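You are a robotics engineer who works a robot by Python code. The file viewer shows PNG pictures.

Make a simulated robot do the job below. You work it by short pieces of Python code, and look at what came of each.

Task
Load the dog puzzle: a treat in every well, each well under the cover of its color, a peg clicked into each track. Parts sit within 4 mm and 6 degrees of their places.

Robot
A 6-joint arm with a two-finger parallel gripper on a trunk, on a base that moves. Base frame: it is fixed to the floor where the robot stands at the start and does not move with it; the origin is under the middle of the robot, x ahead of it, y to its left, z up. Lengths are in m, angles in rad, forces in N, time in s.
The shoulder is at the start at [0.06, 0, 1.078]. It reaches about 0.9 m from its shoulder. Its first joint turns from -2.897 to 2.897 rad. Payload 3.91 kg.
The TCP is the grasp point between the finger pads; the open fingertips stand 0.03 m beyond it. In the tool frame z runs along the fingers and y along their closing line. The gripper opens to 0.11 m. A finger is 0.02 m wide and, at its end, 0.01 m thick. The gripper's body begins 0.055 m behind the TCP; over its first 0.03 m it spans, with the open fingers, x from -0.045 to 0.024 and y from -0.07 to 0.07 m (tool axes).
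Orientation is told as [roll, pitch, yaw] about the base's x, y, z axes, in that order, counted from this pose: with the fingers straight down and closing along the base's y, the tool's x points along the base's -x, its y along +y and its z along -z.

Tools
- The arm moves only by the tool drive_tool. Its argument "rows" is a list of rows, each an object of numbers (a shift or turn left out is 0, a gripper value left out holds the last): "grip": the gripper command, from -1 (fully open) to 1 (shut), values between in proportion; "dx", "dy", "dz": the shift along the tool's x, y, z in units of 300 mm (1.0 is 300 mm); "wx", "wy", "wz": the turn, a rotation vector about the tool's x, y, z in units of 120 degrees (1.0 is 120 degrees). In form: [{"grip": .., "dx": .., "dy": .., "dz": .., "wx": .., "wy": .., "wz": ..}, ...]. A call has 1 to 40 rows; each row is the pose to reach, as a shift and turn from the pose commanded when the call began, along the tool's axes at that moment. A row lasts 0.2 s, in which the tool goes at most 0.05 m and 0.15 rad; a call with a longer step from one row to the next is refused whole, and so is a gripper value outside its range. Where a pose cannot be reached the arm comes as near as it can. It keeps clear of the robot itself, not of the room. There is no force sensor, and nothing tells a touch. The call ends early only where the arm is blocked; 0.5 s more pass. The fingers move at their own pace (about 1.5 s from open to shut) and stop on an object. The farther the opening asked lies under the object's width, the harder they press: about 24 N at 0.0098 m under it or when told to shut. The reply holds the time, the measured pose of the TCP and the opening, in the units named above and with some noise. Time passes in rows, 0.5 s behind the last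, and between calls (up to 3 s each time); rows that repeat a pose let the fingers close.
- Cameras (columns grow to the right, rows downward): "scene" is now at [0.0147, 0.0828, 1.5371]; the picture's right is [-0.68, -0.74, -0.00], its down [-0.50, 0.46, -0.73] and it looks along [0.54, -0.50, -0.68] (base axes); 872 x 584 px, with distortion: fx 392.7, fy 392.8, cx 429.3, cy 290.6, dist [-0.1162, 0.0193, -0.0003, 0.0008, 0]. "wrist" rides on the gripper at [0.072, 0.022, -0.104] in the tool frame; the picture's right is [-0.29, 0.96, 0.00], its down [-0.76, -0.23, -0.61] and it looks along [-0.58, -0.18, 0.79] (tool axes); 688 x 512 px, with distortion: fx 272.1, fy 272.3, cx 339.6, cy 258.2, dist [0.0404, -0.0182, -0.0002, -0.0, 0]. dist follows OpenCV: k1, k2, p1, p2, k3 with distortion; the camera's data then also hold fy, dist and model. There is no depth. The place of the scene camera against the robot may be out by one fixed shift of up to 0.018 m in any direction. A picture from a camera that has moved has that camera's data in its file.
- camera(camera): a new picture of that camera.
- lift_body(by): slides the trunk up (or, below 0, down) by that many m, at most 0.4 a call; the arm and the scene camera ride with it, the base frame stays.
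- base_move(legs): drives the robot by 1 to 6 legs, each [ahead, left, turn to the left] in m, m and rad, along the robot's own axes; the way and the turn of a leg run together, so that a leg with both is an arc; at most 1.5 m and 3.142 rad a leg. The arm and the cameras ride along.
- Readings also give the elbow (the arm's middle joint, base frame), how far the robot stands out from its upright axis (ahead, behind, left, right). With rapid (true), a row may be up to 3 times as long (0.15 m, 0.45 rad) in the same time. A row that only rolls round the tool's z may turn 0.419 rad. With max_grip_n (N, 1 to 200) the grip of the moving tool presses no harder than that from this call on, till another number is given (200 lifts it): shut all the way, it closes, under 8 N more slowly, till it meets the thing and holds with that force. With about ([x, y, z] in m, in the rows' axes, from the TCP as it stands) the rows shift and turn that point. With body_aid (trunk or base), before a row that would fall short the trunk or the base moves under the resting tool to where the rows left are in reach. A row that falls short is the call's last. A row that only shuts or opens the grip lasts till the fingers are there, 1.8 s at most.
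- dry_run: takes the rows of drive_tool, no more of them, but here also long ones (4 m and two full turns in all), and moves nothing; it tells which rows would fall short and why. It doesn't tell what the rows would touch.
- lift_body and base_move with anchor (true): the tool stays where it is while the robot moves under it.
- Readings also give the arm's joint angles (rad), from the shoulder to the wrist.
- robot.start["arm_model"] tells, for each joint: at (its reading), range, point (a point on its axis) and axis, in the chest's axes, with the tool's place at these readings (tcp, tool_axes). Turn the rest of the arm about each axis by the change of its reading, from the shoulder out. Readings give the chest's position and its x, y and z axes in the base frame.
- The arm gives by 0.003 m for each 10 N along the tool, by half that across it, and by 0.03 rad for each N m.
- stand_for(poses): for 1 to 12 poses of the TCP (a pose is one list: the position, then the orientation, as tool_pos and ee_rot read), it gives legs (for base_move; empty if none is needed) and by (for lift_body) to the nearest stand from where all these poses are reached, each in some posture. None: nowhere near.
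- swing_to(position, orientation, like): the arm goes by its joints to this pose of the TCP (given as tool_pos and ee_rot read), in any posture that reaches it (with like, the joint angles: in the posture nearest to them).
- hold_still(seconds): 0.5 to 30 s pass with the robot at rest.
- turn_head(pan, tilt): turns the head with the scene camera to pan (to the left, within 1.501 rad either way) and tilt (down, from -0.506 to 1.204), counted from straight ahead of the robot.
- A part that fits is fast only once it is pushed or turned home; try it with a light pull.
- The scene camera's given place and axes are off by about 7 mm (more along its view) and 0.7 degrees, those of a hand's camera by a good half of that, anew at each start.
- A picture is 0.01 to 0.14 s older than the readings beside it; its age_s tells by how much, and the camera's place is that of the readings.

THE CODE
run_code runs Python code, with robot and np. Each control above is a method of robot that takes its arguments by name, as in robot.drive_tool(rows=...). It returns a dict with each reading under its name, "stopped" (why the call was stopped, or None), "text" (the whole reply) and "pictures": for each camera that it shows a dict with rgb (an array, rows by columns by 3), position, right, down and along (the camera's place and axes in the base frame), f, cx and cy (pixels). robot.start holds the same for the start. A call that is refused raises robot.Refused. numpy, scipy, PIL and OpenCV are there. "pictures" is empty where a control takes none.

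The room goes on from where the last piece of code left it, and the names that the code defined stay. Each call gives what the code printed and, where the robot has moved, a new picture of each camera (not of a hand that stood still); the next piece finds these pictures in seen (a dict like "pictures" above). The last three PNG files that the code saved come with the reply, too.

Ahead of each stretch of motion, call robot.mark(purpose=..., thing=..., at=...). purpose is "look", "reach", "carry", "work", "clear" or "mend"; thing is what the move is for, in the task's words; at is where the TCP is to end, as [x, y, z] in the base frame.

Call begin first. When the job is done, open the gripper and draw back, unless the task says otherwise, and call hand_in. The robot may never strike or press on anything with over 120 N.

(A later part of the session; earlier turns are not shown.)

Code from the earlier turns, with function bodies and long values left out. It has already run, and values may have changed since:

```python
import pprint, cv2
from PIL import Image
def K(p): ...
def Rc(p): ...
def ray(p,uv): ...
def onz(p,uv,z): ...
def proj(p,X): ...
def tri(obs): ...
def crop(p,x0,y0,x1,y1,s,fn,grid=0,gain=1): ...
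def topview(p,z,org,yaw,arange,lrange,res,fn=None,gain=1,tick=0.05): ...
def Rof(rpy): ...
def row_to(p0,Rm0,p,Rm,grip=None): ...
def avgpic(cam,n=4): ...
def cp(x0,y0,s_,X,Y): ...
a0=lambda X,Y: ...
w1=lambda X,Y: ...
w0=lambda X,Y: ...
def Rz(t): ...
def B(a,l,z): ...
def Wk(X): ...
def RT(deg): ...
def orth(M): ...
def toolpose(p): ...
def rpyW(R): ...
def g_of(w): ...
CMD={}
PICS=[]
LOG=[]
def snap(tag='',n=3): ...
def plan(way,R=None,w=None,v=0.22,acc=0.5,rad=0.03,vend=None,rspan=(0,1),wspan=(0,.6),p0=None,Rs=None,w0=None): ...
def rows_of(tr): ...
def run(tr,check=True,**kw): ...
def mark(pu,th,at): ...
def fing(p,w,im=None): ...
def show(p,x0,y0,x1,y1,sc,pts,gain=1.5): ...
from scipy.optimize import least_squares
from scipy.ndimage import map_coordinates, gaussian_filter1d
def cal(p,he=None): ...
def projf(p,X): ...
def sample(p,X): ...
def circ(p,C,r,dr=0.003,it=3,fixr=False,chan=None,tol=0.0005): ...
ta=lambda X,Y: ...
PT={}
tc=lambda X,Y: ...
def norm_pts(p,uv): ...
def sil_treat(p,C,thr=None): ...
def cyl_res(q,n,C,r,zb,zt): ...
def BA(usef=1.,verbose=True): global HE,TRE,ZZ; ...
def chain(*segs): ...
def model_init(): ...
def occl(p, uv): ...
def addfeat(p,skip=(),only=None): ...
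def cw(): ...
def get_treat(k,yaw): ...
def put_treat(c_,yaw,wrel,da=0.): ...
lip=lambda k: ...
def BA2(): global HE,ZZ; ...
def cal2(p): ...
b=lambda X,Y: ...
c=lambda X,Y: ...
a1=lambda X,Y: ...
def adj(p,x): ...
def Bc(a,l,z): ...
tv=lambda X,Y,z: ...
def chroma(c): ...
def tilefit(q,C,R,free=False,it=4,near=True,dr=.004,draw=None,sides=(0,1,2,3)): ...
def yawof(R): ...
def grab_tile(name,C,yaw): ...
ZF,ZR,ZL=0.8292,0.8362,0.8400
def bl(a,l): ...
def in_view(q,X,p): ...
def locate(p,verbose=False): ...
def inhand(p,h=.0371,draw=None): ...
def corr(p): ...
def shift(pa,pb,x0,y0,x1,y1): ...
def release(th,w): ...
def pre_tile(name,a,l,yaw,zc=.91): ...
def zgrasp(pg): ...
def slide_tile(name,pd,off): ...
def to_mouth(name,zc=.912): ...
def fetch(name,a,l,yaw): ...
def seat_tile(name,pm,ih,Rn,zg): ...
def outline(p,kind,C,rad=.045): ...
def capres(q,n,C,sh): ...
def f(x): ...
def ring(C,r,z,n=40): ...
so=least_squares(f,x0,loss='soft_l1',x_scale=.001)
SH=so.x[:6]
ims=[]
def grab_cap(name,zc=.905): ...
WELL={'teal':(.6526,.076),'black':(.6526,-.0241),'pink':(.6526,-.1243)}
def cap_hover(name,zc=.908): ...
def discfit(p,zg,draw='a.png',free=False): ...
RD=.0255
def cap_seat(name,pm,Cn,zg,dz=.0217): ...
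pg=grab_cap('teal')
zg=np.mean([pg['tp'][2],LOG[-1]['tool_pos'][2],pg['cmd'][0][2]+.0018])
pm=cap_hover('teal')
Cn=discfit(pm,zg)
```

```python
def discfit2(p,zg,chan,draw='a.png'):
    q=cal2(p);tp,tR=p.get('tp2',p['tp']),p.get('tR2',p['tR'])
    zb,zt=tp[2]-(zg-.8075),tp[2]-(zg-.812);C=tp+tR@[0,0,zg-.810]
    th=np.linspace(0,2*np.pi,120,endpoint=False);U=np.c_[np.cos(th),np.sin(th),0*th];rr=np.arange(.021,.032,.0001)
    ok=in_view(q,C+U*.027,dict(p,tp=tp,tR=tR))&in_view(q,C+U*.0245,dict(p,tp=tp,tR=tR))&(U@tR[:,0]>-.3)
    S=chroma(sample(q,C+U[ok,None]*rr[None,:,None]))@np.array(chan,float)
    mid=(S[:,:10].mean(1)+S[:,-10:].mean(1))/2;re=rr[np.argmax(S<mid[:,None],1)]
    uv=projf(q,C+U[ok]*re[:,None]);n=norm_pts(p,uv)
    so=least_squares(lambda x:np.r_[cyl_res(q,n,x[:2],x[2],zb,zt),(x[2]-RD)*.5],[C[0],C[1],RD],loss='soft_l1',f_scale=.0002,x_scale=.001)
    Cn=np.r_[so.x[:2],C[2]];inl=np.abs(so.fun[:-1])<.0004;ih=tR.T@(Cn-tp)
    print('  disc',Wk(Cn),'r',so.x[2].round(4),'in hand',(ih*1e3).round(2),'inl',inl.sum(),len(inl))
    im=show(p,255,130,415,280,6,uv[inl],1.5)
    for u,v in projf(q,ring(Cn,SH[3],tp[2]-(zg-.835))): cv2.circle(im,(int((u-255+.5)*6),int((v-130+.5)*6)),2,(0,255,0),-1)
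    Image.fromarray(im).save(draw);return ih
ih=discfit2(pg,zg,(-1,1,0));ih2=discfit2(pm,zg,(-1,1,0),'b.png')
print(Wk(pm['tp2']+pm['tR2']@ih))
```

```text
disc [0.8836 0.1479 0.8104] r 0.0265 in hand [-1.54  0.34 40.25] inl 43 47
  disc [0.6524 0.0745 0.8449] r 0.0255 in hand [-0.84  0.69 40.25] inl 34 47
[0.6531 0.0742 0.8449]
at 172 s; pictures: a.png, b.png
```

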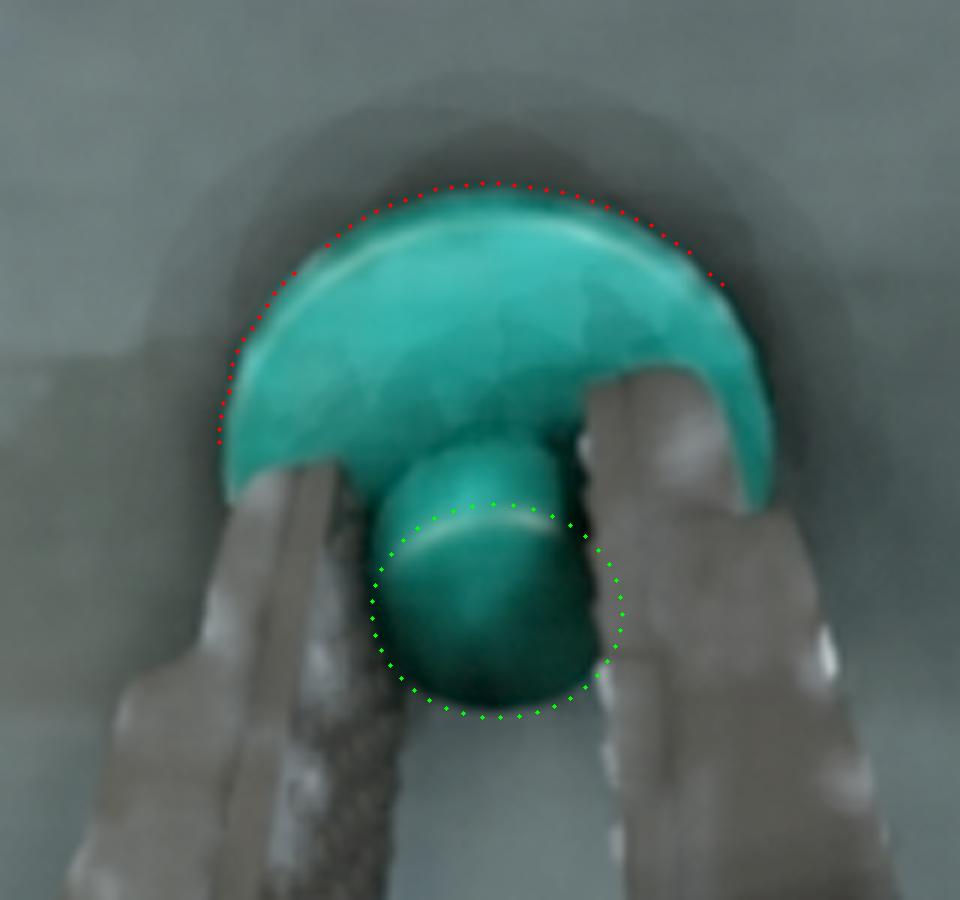

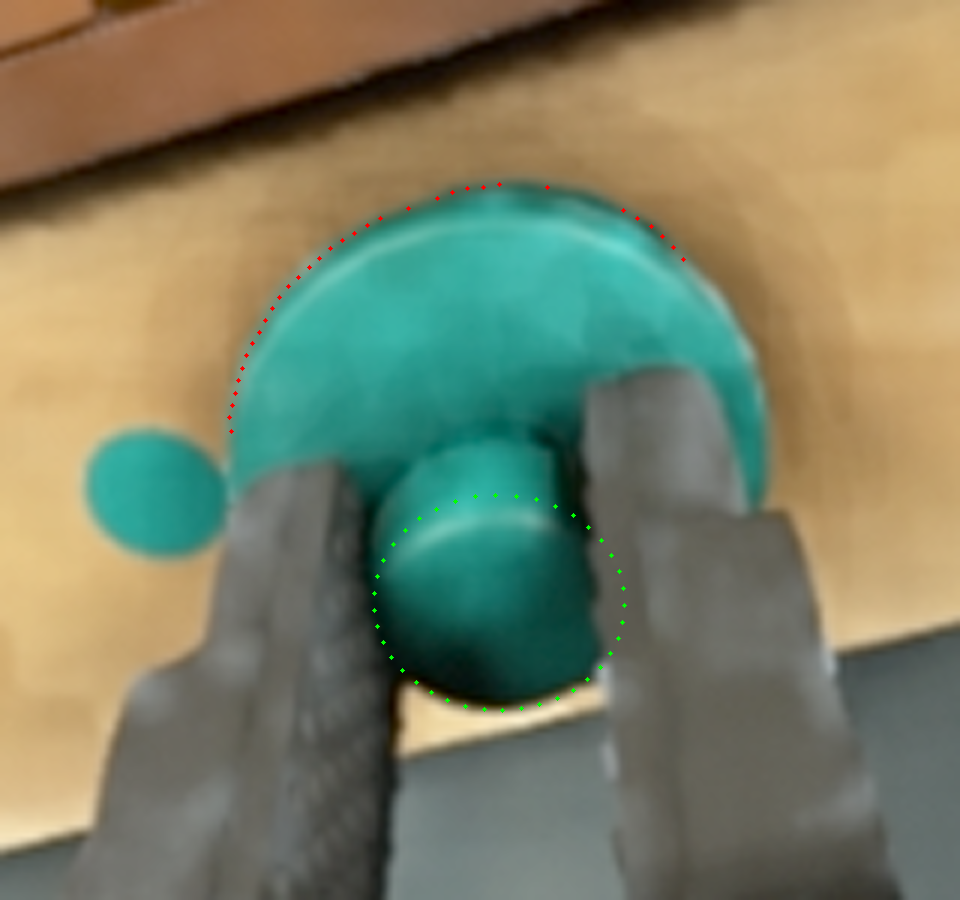

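```python
def cap_seat(name,pm,Cn,zg,dz=.0219):
    e=corr(pm);c_=cw();d=np.array(WELL[name])-Wk(Cn)[:2];d*=.9
    zc=zg+dz-.0018-.0012;a,l=c_[:2]+d;R,w=CMD['R'],CMD['w'];T=B(a,l,zc)
    mark('carry',name+' cover to its well',T)
    run([(B(a,l,c_[2]-.002),R,w),(B(a,l,c_[2]-.006),R,w),(B(a,l,zc+.004),R,w),(T,R,w)])
    p=snap('seat '+name);locate(p);print('  rise over grasp',(p['tp2'][2]-zg).round(4),'shift',shift(pm,p,315,180,352,240))
    crop(p,120,130,440,300,4,'a.png',gain=1.4);return p
ps=cap_seat('teal',pm,B(.6526,.0745,0),zg)
```

```text
t 172.8 rows 4 tcp [0.6526 0.0755 0.8726] w 0.0205 q [-0.375, 0.784, 0.0, 1.674, -0.003, 0.684, 0.367] chest [0.1557, -0.1404, 1.0779]
pic 61 seat teal tool [0.6525 0.0762 0.8729] [-0.16  0.02  0.07] err mm [-0.39 -1.19  3.79] w 0.0205
  located [0.6517 0.0759 0.8729] [-0.14  0.04  0.15] sd [0.07 0.09 0.22] ['d_pink', 'd_black', 'd_yellow'] res 2.3 | true-cmd [-1.24 -1.41  3.74]
  rise over grasp 0.0226 shift (0.995, array([-0.01,  0.36]))
at 173 s; pictures: scene, wrist, a.png
```

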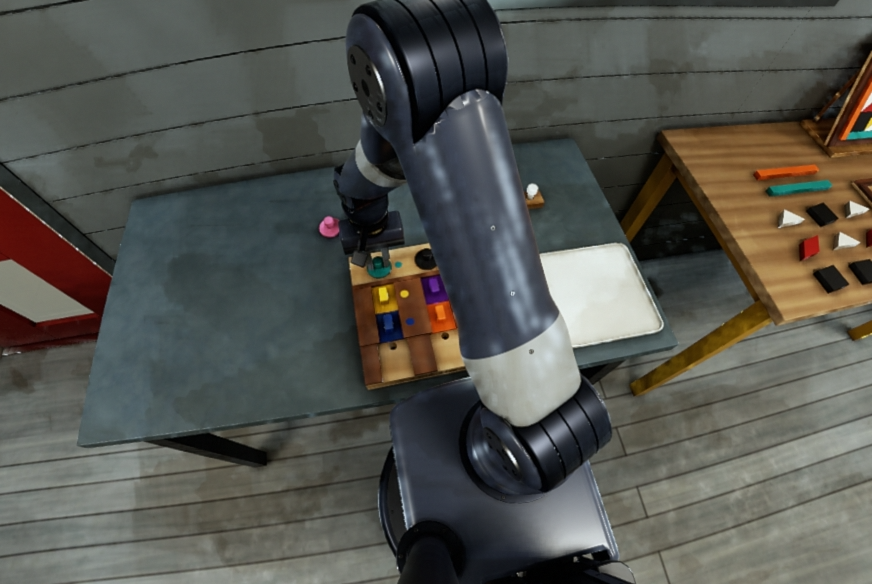

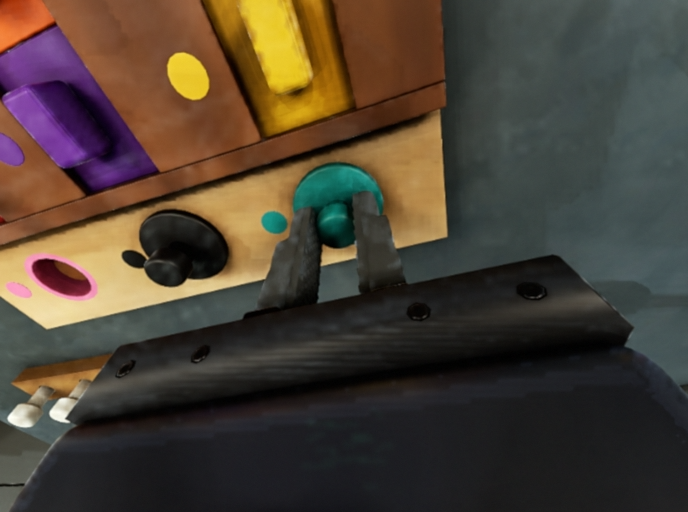

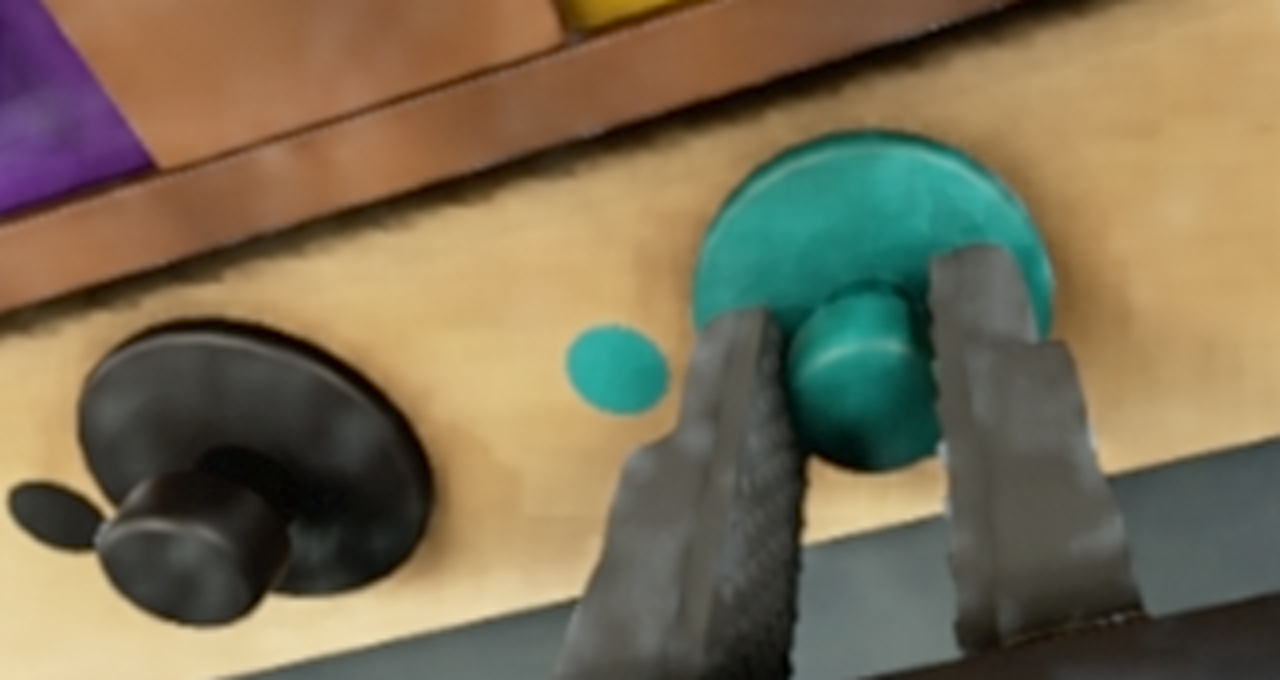

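```python
release('teal cover',0.033)
pg=grab_cap('pink',.908);zg=np.mean([pg['tp'][2],LOG[-1]['tool_pos'][2],pg['cmd'][0][2]+.0018]);print(zg)
ih=discfit2(pg,zg,(1,-1,0),'b.png')
pm=cap_hover('pink',.918);ih2=discfit2(pm,zg,(0,-1,1))
```

```text
t 173.4 rows 1 tcp [0.6531 0.0765 0.8696] w 0.0325 q [-0.375, 0.791, 0.0, 1.674, -0.003, 0.679, 0.365] chest [0.1561, -0.1403, 1.0776]
t 176.1 rows 10 tcp [0.7975 0.1704 0.8483] w 0.0206 q [-0.435, 1.157, 0.0, 0.948, 0.002, 1.035, 0.422] chest [0.1558, -0.1391, 1.079]
pic 62 grip pink tool [0.7981 0.1713 0.8485] [-0.01  0.14  0.19] err mm [-0.22  0.29  0.33] w 0.0206
0.8489441460972927
  disc [0.7983 0.1716 0.8096] r 0.0266 in hand [-0.35  0.36 38.94] inl 46 47
t 179.9 rows 14 tcp [ 0.6533 -0.1244  0.8837] w 0.0206 q [0.112, 0.716, 0.0, 1.759, 0.002, 0.665, -0.126] chest [0.1566, -0.1405, 1.0784]
pic 63 hover pink tool [ 0.6533 -0.1239  0.8849] [0.07 0.11 0.04] err mm [0.43 0.36 1.73] w 0.0206
  located [ 0.6528 -0.1241  0.8848] [0.03 0.11 0.11] sd [0.06 0.07 0.1 ] ['d_red', 'd_pink', 'd_black', 'd_teal'] res 1.9 | true-cmd [-0.14  0.23  1.63]
  disc [ 0.6521 -0.1237  0.8459] r 0.0253 in hand [ 0.61  0.37 38.95] inl 45 47
at 180 s; pictures: scene, wrist, b.png, a.png
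```

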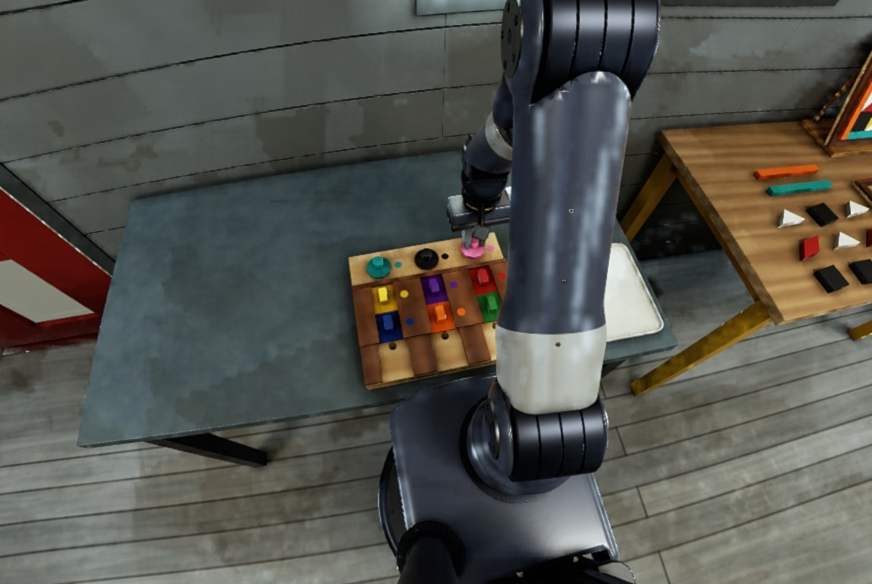

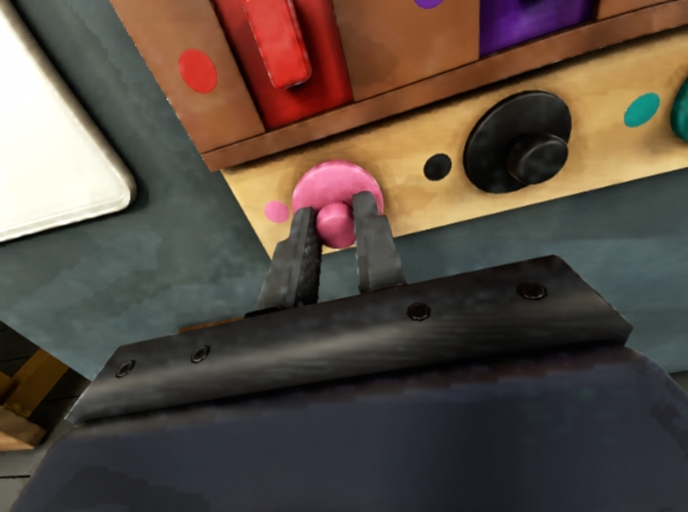

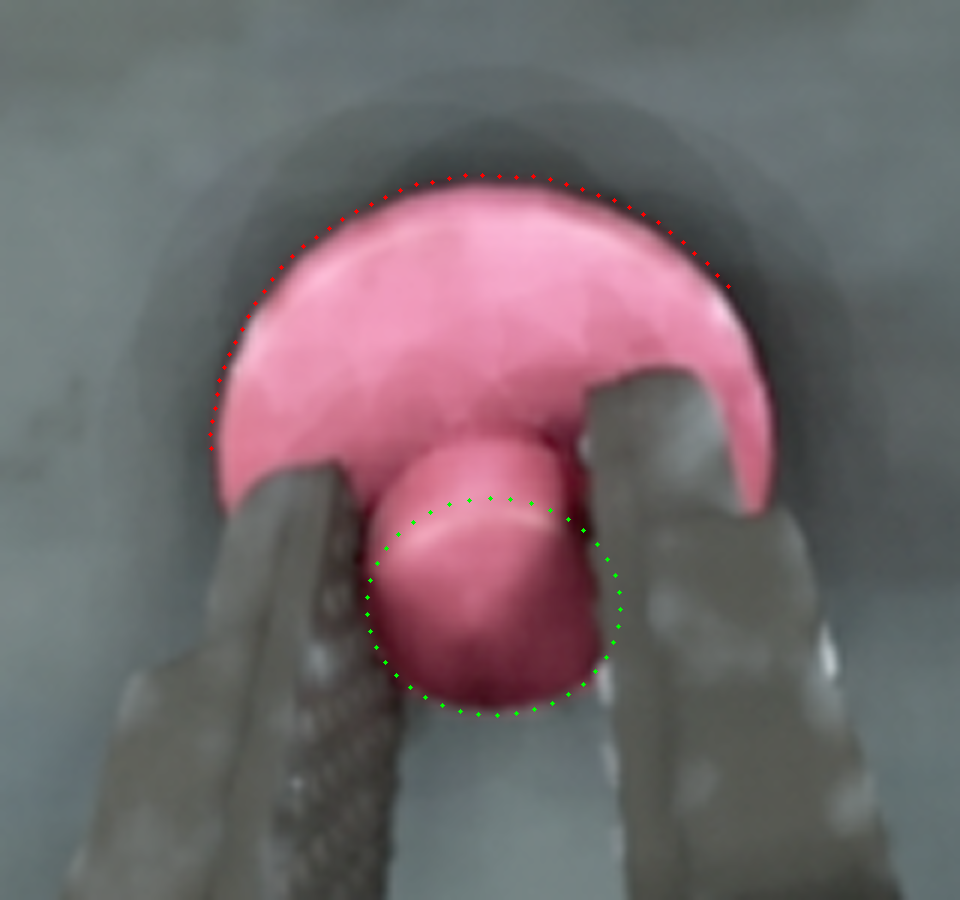

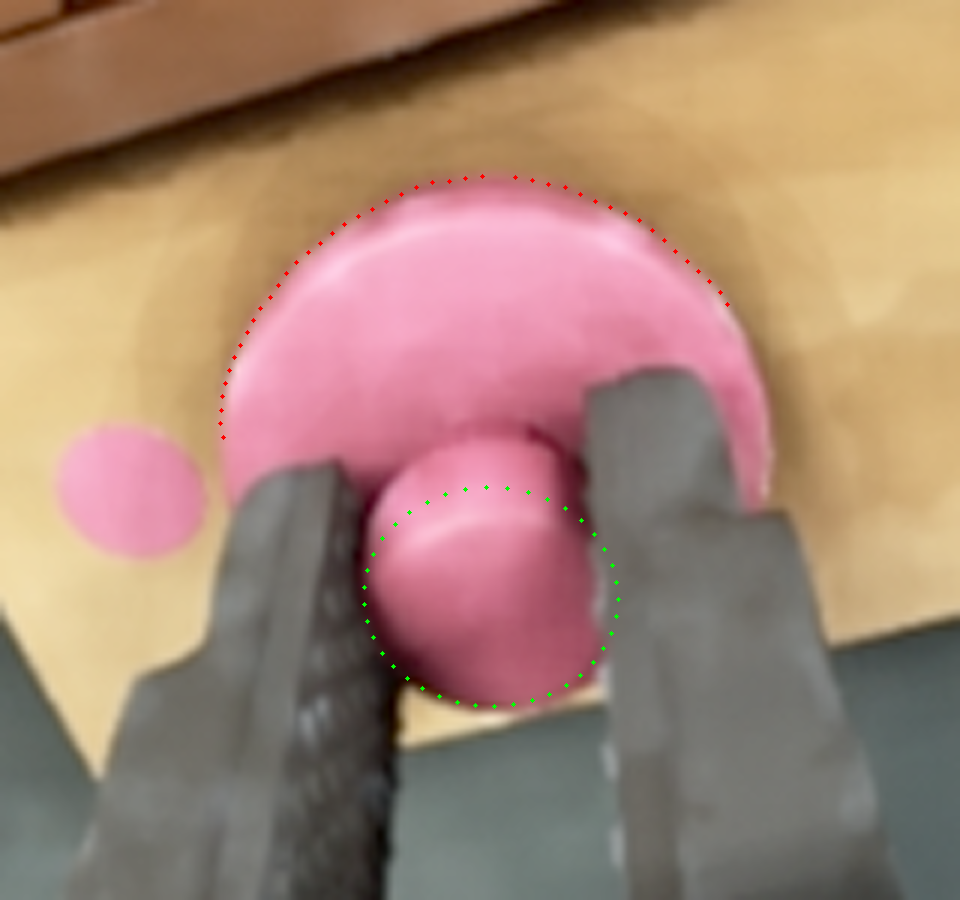

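```python
ps=cap_seat('pink',pm,pm['tp2']+pm['tR2']@np.array([-.0001,.0003,.039]),zg)
Image.fromarray(np.vstack([np.hstack([show(PICS[51],0,70,200,200,4,[],1.2),show(PICS[56],0,0,200,130,4,[],1.2)]),np.hstack([show(PICS[52],0,45,200,175,4,[],1.2),show(PICS[61],0,330,100,395+65,8,[],1.2)[120:640]])])).save('b.png')
Image.fromarray(np.hstack([show(PICS[16],598,230,688,390,5,[],1.2),show(PICS[20],598,230,688,390,5,[],1.2),show(PICS[60],10,300,110,460,5,[],1.2)])).save('c.png')
```

```text
t 181.1 rows 4 tcp [ 0.6532 -0.1244  0.8715] w 0.0206 q [0.113, 0.749, 0.0, 1.759, 0.002, 0.637, -0.127] chest [0.1562, -0.1403, 1.0786]
pic 64 seat pink tool [ 0.6524 -0.1247  0.8717] [0.08 0.21 0.09] err mm [-0.3   0.11  3.87] w 0.0206
  located [ 0.6521 -0.1247  0.8723] [0.07 0.21 0.14] sd [0.05 0.05 0.08] ['d_red', 'd_black', 'd_teal'] res 0.4 | true-cmd [-0.62  0.13  4.45]
  rise over grasp 0.0234 shift (0.994, array([-0.04,  0.43]))
at 181 s; pictures: scene, wrist, a.png, b.png, c.png
```

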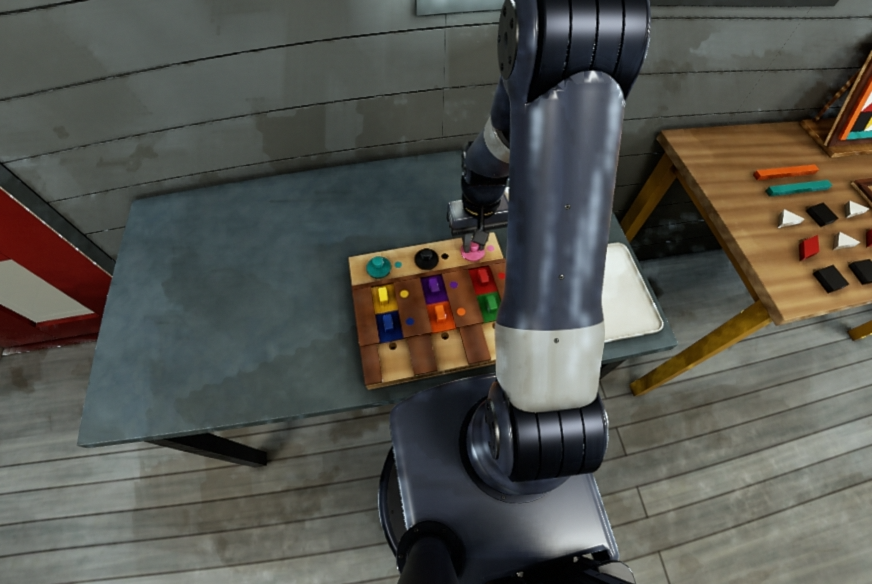

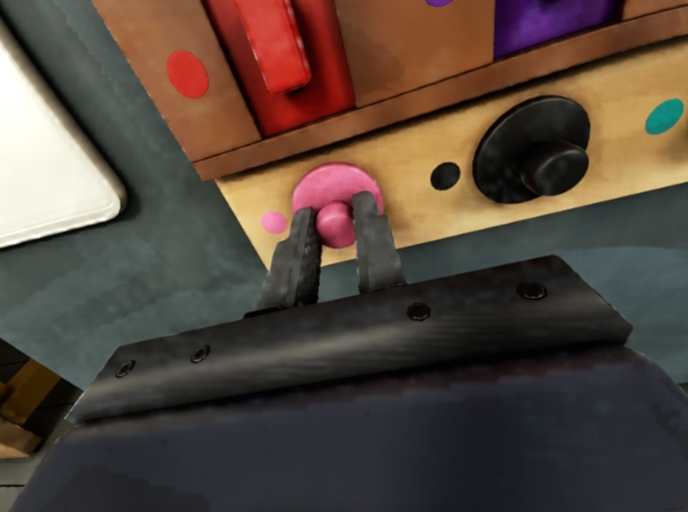

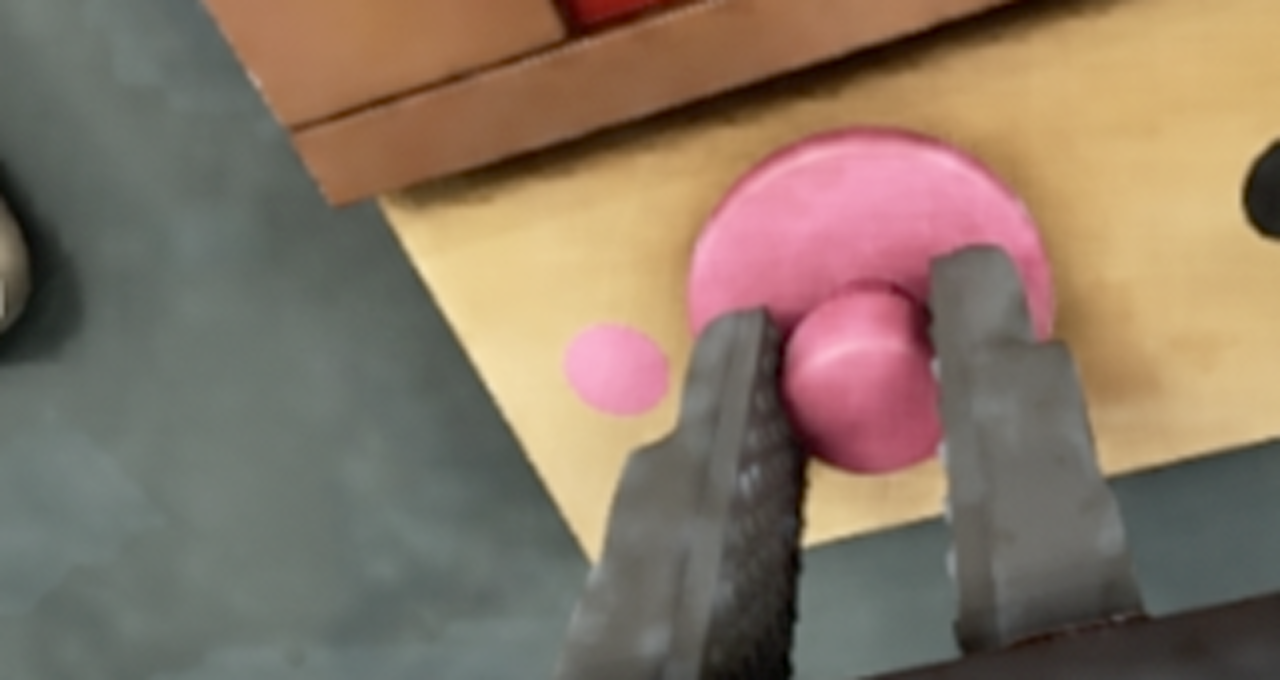

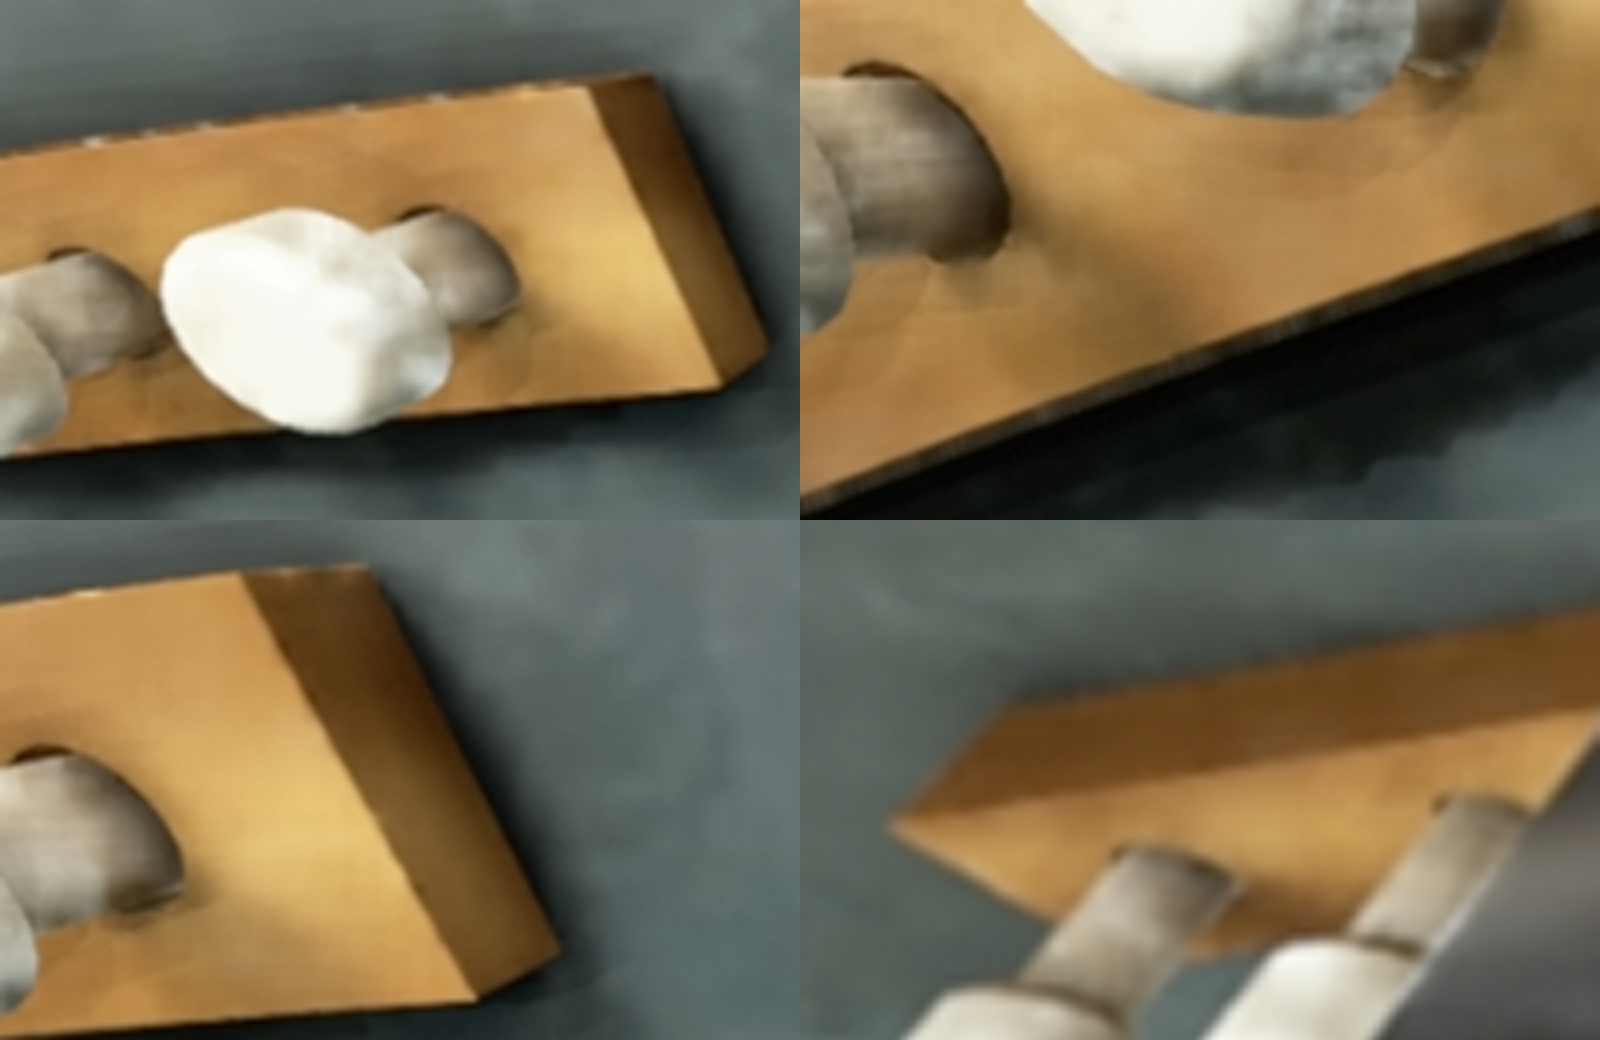

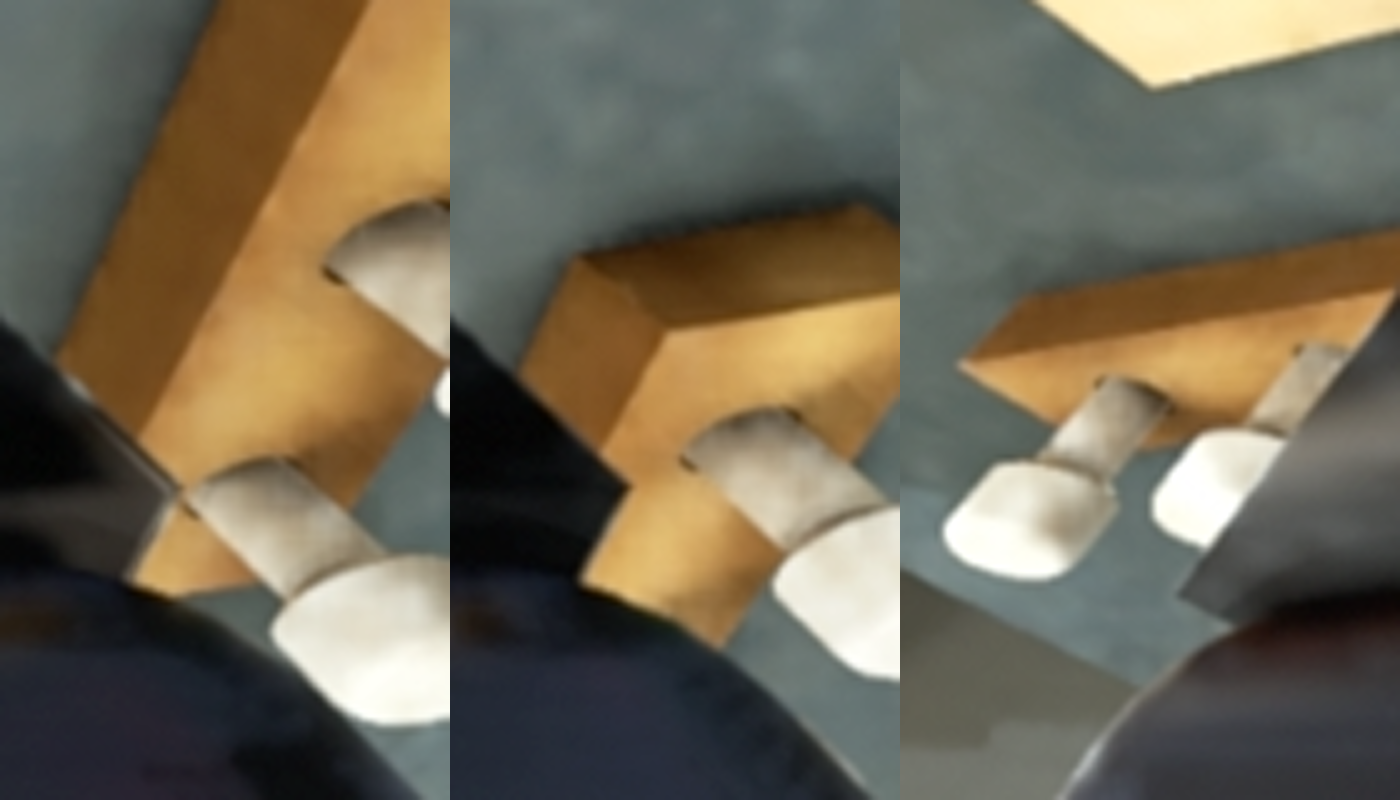

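```python
q51,q52,q20,q16,q60,q56=[cal2(PICS[i]) for i in(51,52,20,16,60,56)]
u51=lambda X,Y:cp(0,70,4,X,Y);u52=lambda X,Y:cp(0,45,4,X,Y-520);u20=lambda X,Y:cp(598,230,5,X-450,Y);u16=lambda X,Y:cp(598,230,5,X,Y);u60=lambda X,Y:cp(10,300,5,X-900,Y)
X,e=tri([(q51,u51(585,87)),(q52,u52(241,572)),(q20,u20(668,331))]);print('rack top NL',Wk(X),e);ZK=X[2]
X,e=tri([(q51,u51(652,74)),(q52,u52(370,565)),(q20,u20(582,254))]);print('rack foot NL',Wk(X),e)
for n,q,us in [('p1 51',q51,[u51(400,222),u51(480,328)]),('p1 20',q20,[u20(680,460),u20(798,412)]),('p2 51',q51,[u51(48,258),u51(135,358)]),('p2 16',q16,[u16(322,268),u16(447,203)]),('p3 16',q16,[u16(180,500),u16(298,460)]),('p3 60',q60,[u60(1095,385),u60(1175,403)])]:
    P=[Wk(onz(q,u,ZK)) for u in us];print(n,np.mean(P,0),np.linalg.norm(P[0]-P[1]))
PEG={1:B(.7835,-.189,ZK),2:B(.7815,-.2445,ZK),3:B(.780,-.300,ZK)}
PO=[]
for k,i in[(1,51),(3,60),(3,61),(3,16),(3,3),(3,4)]:
    C=PEG[k].copy();C[2]=.852
    try: uv=outline(PICS[i],'white',C,.02)
    except Exception as ex: print(i,ex);continue
    PO.append((k,PICS[i],uv,norm_pts(PICS[i],uv)))
def f(x):
    P={1:x[3:5],3:x[5:7]};r=[]
    for k,p,uv,n in PO: r.append(cyl_res(cal2(p),n,P[k],*x[:3])/.0005)
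    r.append((x[3:5]-PEG[1][:2])/.0002);r.append((x[5:7]-PEG[3][:2])/.0005)
    return np.concatenate(r)
so=least_squares(f,np.r_[.012,.844,.858,PEG[1][:2],PEG[3][:2]],loss='soft_l1',x_scale=.001);PH=so.x[:3];print(PH,Wk(np.r_[so.x[3:5],0]),Wk(np.r_[so.x[5:7],0]))
ims=[]
for k,p,uv,n in PO:
    q=cal2(p);C=np.r_[{1:so.x[3:5],3:so.x[5:7]}[k],.84];c0=projf(q,C).astype(int);x0=int(np.clip(c0[0]-50,0,588));y0=min(c0[1]-50,412)
    ims.append(show(p,x0,y0,x0+100,y0+100,4,projf(q,np.vstack([ring(C,PH[0],PH[1],24),ring(C,PH[0],PH[2],24),ring(C,.0073,ZK,16)])),1.))
while len(ims)<6: ims.append(ims[0]*0)
Image.fromarray(np.vstack([np.hstack(ims[:3]),np.hstack(ims[3:6])])).save('a.png')
```

```text
rack top NL [ 0.768  -0.162   0.8166] [np.float64(0.0006367043069779129), np.float64(0.0005089906618011192), np.float64(0.000340646839629947)]
rack foot NL [ 0.7681 -0.1614  0.8003] [np.float64(0.0007734529246006885), np.float64(0.0006476270633574685), np.float64(0.00033013826253345255)]
p1 51 [ 0.7881 -0.1967  0.8166] 0.015183650649006982
p1 20 [ 0.7869 -0.1916  0.8166] 0.01596130745033643
p2 51 [ 0.7857 -0.2516  0.8166] 0.015018170964537595
p2 16 [ 0.7847 -0.2458  0.8166] 0.015246612811642737
p3 16 [ 0.7833 -0.3005  0.8166] 0.01623337063287415
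p3 60 [ 0.7842 -0.3038  0.8166] 0.01587609252854331
Traceback (most recent call last):
  File "code67", line 14, in <module>
    PO.append((k,PICS[i],uv,norm_pts(PICS[i],uv)))
                            ~~~~~~~~^^^^^^^^^^^^
  File "code14", line 3, in norm_pts
    n=cv2.undistortPointsIter(np.array(uv,float).reshape(-1,1,2),K(p),np.array(p['dist'],float),None,None,(3,100,1e-9))[:,0]
      ~~~~~~~~~~~~~~~~~~~~~~~^^^^^^^^^^^^^^^^^^^^^^^^^^^^^^^^^^^^^^^^^^^^^^^^^^^^^^^^^^^^^^^^^^^^^^^^^^^^^^^^^^^^^^^^^^
cv2.error: OpenCV(4.12.0) /io/opencv/modules/calib3d/src/undistort.dispatch.cpp:347: error: (-215:Assertion failed) CV_IS_MAT(_src) && CV_IS_MAT(_dst) && (_src->rows == 1 || _src->cols == 1) && (_dst->rows == 1 || _dst->cols == 1) && _src->cols + _src->rows - 1 == _dst->rows + _dst->cols - 1 && (CV_MAT_TYPE(_src->type) == CV_32FC2 || CV_MAT_TYPE(_src->type) == CV_64FC2) && (CV_MAT_TYPE(_dst->type) == CV_32FC2 || CV_MAT_TYPE(_dst->type) == CV_64FC2) in function 'cvUndistortPointsInternal'
at 181 s; pictures: none, as the robot has not moved
```

```python
PEG={1:B(.787,-.1935,ZK),2:B(.785,-.2485,ZK),3:B(.7835,-.3035,ZK)}
release('pink cover',0.036)
c_=cw();t=Wk(PEG[1])
mark('reach','peg',Bc(t[0],t[1],.872))
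run(plan([B(c_[0],c_[1],.915),Bc(t[0]-.03,t[1]+.008,.915),Bc(t[0]-.012,t[1],.903)],RT(0),rad=.03,vend=.25))
pp=snap('pre peg1')
crop(pp,100,120,420,330,4,'a.png',20)
```

```text
t 181.7 rows 1 tcp [ 0.6543 -0.1249  0.8694] w 0.0353 q [0.112, 0.756, 0.0, 1.758, 0.0, 0.634, -0.126] chest [0.1566, -0.1406, 1.0783]
t 183.5 rows 7 tcp [ 0.7742 -0.1931  0.9023] w 0.0353 q [0.213, 0.923, 0.0, 1.248, 0.0, 0.974, -0.225] chest [0.1569, -0.1409, 1.0784]
pic 65 pre peg1 tool [ 0.7745 -0.1932  0.9027] [0.   0.2  0.17] err mm [-0.77  0.27  1.45] w 0.0353
at 184 s; pictures: scene, wrist, a.png
```

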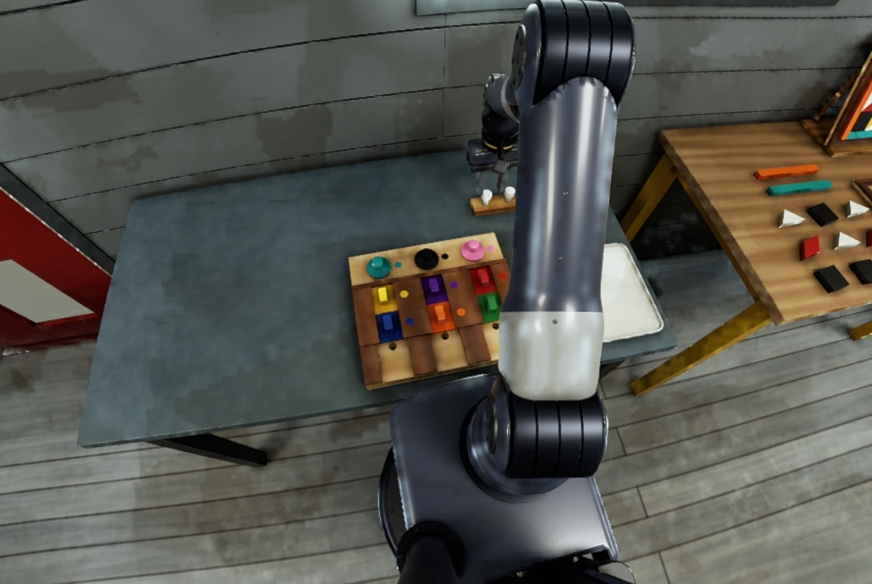

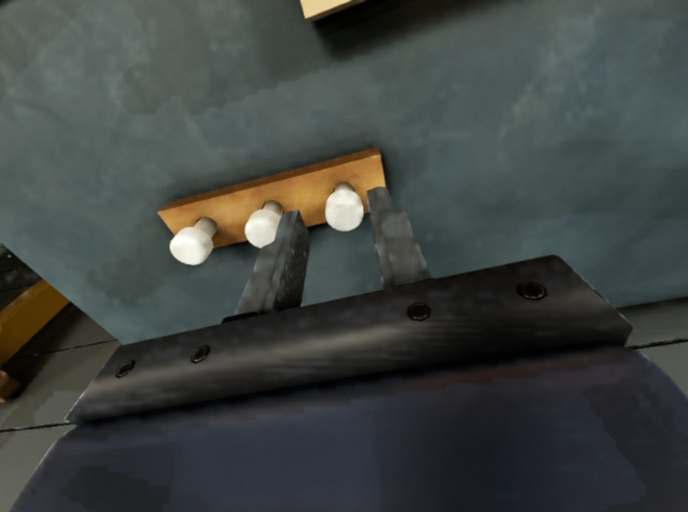

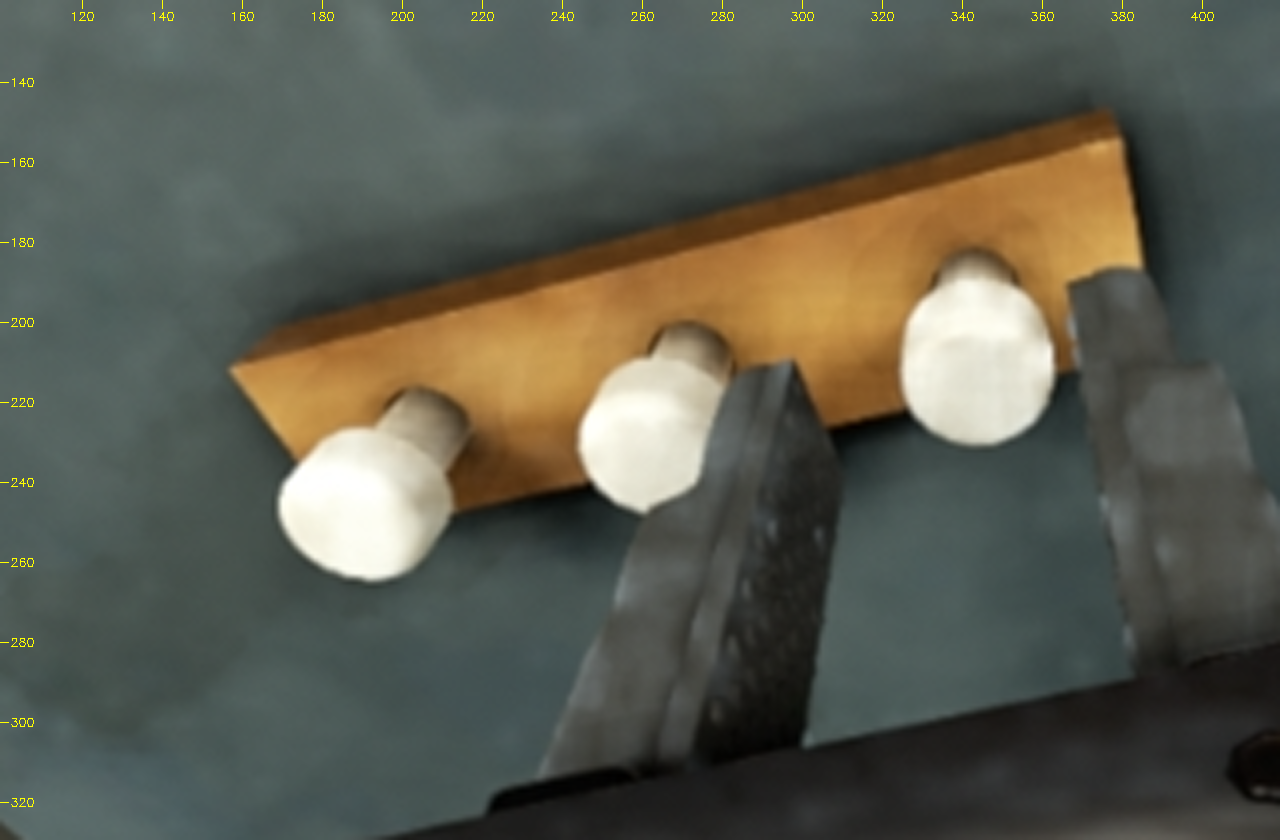

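```python
def white_outline(p,C,rad=.02,thr=(150,160)):
    q=cal2(p);uv=projf(q,C);sc=4
    h=int(rad/np.linalg.norm(C-q['position'])*272*1.6)+8
    x0,y0=max(0,int(uv[0])-h),max(0,int(uv[1])-h);x1,y1=min(688,int(uv[0])+h),min(512,int(uv[1])+h)
    im=cv2.resize(p['rgb'][y0:y1,x0:x1].astype('f4'),None,fx=sc,fy=sc,interpolation=cv2.INTER_CUBIC)
    m=(im[...,2]>thr[0])&(im[...,0]>thr[1]);n,lab=cv2.connectedComponents(m.astype(np.uint8));k=lab[int((uv[1]-y0)*sc),int((uv[0]-x0)*sc)]
    if k==0: return np.zeros((0,2))
    c=max(cv2.findContours((lab==k).astype(np.uint8),cv2.RETR_EXTERNAL,cv2.CHAIN_APPROX_NONE)[0],key=len)[::6,0].astype(float)
    c=(c+.5)/sc-.5+[x0,y0];return c[(c[:,0]>2)&(c[:,0]<685)]
PO=[]
for k,i in[(1,65),(3,65),(1,51),(3,60),(3,61),(3,16),(3,3),(3,4)]:
    C=PEG[k].copy();C[2]=.849;uv=white_outline(PICS[i],C);print(k,i,len(uv))
    if len(uv)>10: PO.append((k,PICS[i],uv,norm_pts(PICS[i],uv)))
def f(x):
    P={1:x[3:5],3:x[5:7]};r=[]
    for k,p,uv,n in PO: r.append(cyl_res(cal2(p),n,P[k],*x[:3])/(.0003 if p is pp else .0012))
    return np.concatenate(r)
so=least_squares(f,np.r_[.011,.84,.853,PEG[1][:2],PEG[3][:2]],loss='soft_l1',x_scale=.001);PH=so.x[:3];print(PH,Wk(np.r_[so.x[3:5],0]),Wk(np.r_[so.x[5:7],0]))
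ims=[]
for k,p,uv,n in PO:
    q=cal2(p);C=np.r_[{1:so.x[3:5],3:so.x[5:7]}[k],.84];c0=projf(q,C).astype(int);x0=int(np.clip(c0[0]-45,0,598));y0=min(c0[1]-45,412)
    ims.append(show(p,x0,y0,x0+90,y0+90,4,projf(q,np.vstack([ring(C,PH[0],PH[1],24),ring(C,PH[0],PH[2],24),ring(C,.0073,ZK,16)])),1.))
while len(ims)<8: ims.append(ims[0]*0)
Image.fromarray(np.vstack([np.hstack(ims[:4]),np.hstack(ims[4:8])])).save('a.png')
```

```text
1 65 78
3 65 76
1 51 120
3 60 53
3 61 51
3 16 49
3 3 48
3 4 50
[0.0111 0.8403 0.8534] [ 0.7851 -0.192   0.    ] [ 0.782  -0.3014  0.    ]
at 184 s; pictures: a.png
```

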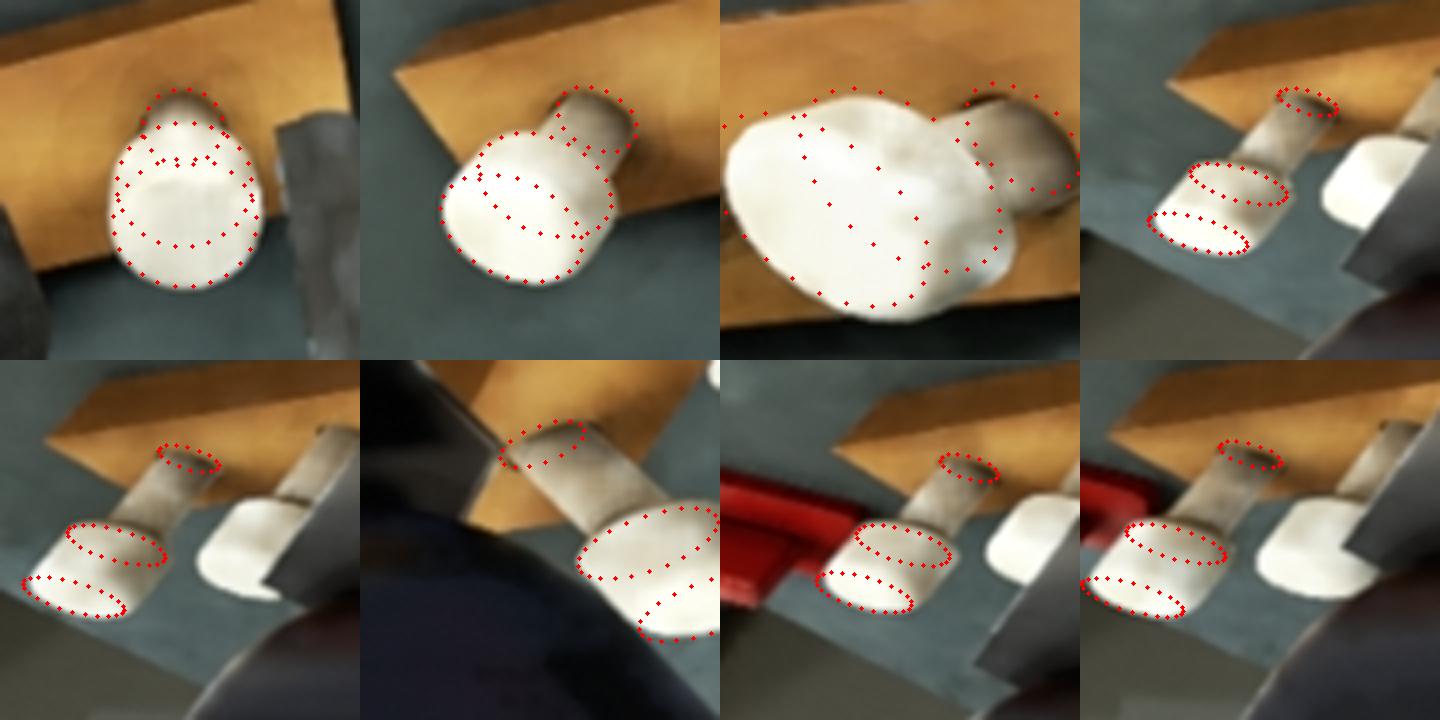

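```python
ims=[]
for i,k in[(31,'hole2'),(45,'hole1'),(55,'hole3')]:
    q=cal2(PICS[i]);c0=projf(q,PT[k]).astype(int);x0,y0=c0-25
    im=show(PICS[i],x0,y0,x0+50,y0+50,9,projf(q,ring(PT[k],.0073,ZF,24)),2.2)
    for d,col in[(.010,(0,255,0)),(.015,(0,128,255)),(.020,(255,255,0))]:
        for u,v in projf(q,ring(PT[k],.0073,ZF-d,24)): cv2.circle(im,(int((u-x0+.5)*9),int((v-y0+.5)*9)),2,col,-1)
    ims.append(im)
Image.fromarray(np.hstack(ims)).save('b.png')
PEG={1:B(.7851,-.192,ZK),2:B(.7836,-.2467,ZK),3:B(.782,-.3014,ZK)}
t=Wk(PEG[1]);T=Bc(t[0],t[1],.871)
mark('reach','peg',T)
o=run(chain(dict(way=[Bc(t[0],t[1],.893),T],rad=.015,vend=.12),0.008))
pg=snap('grip peg1');zg=np.mean([pg['tp'][2],LOG[-1]['tool_pos'][2],pg['cmd'][0][2]+.0016]);print(zg)
crop(pg,270,150,400,270,7,'a.png',20)
```

```text
t 185.3 rows 5 tcp [ 0.7862 -0.1906  0.8699] w 0.0228 q [0.204, 1.002, 0.0, 1.206, 0.0, 0.935, -0.216] chest [0.1569, -0.1408, 1.0784]
pic 66 grip peg1 tool [ 0.786  -0.1923  0.8696] [-0.01  0.27  0.2 ] err mm [ 0.55 -0.3   0.36] w 0.0228
0.8700876673460943
at 185 s; pictures: scene, wrist, b.png, a.png
```

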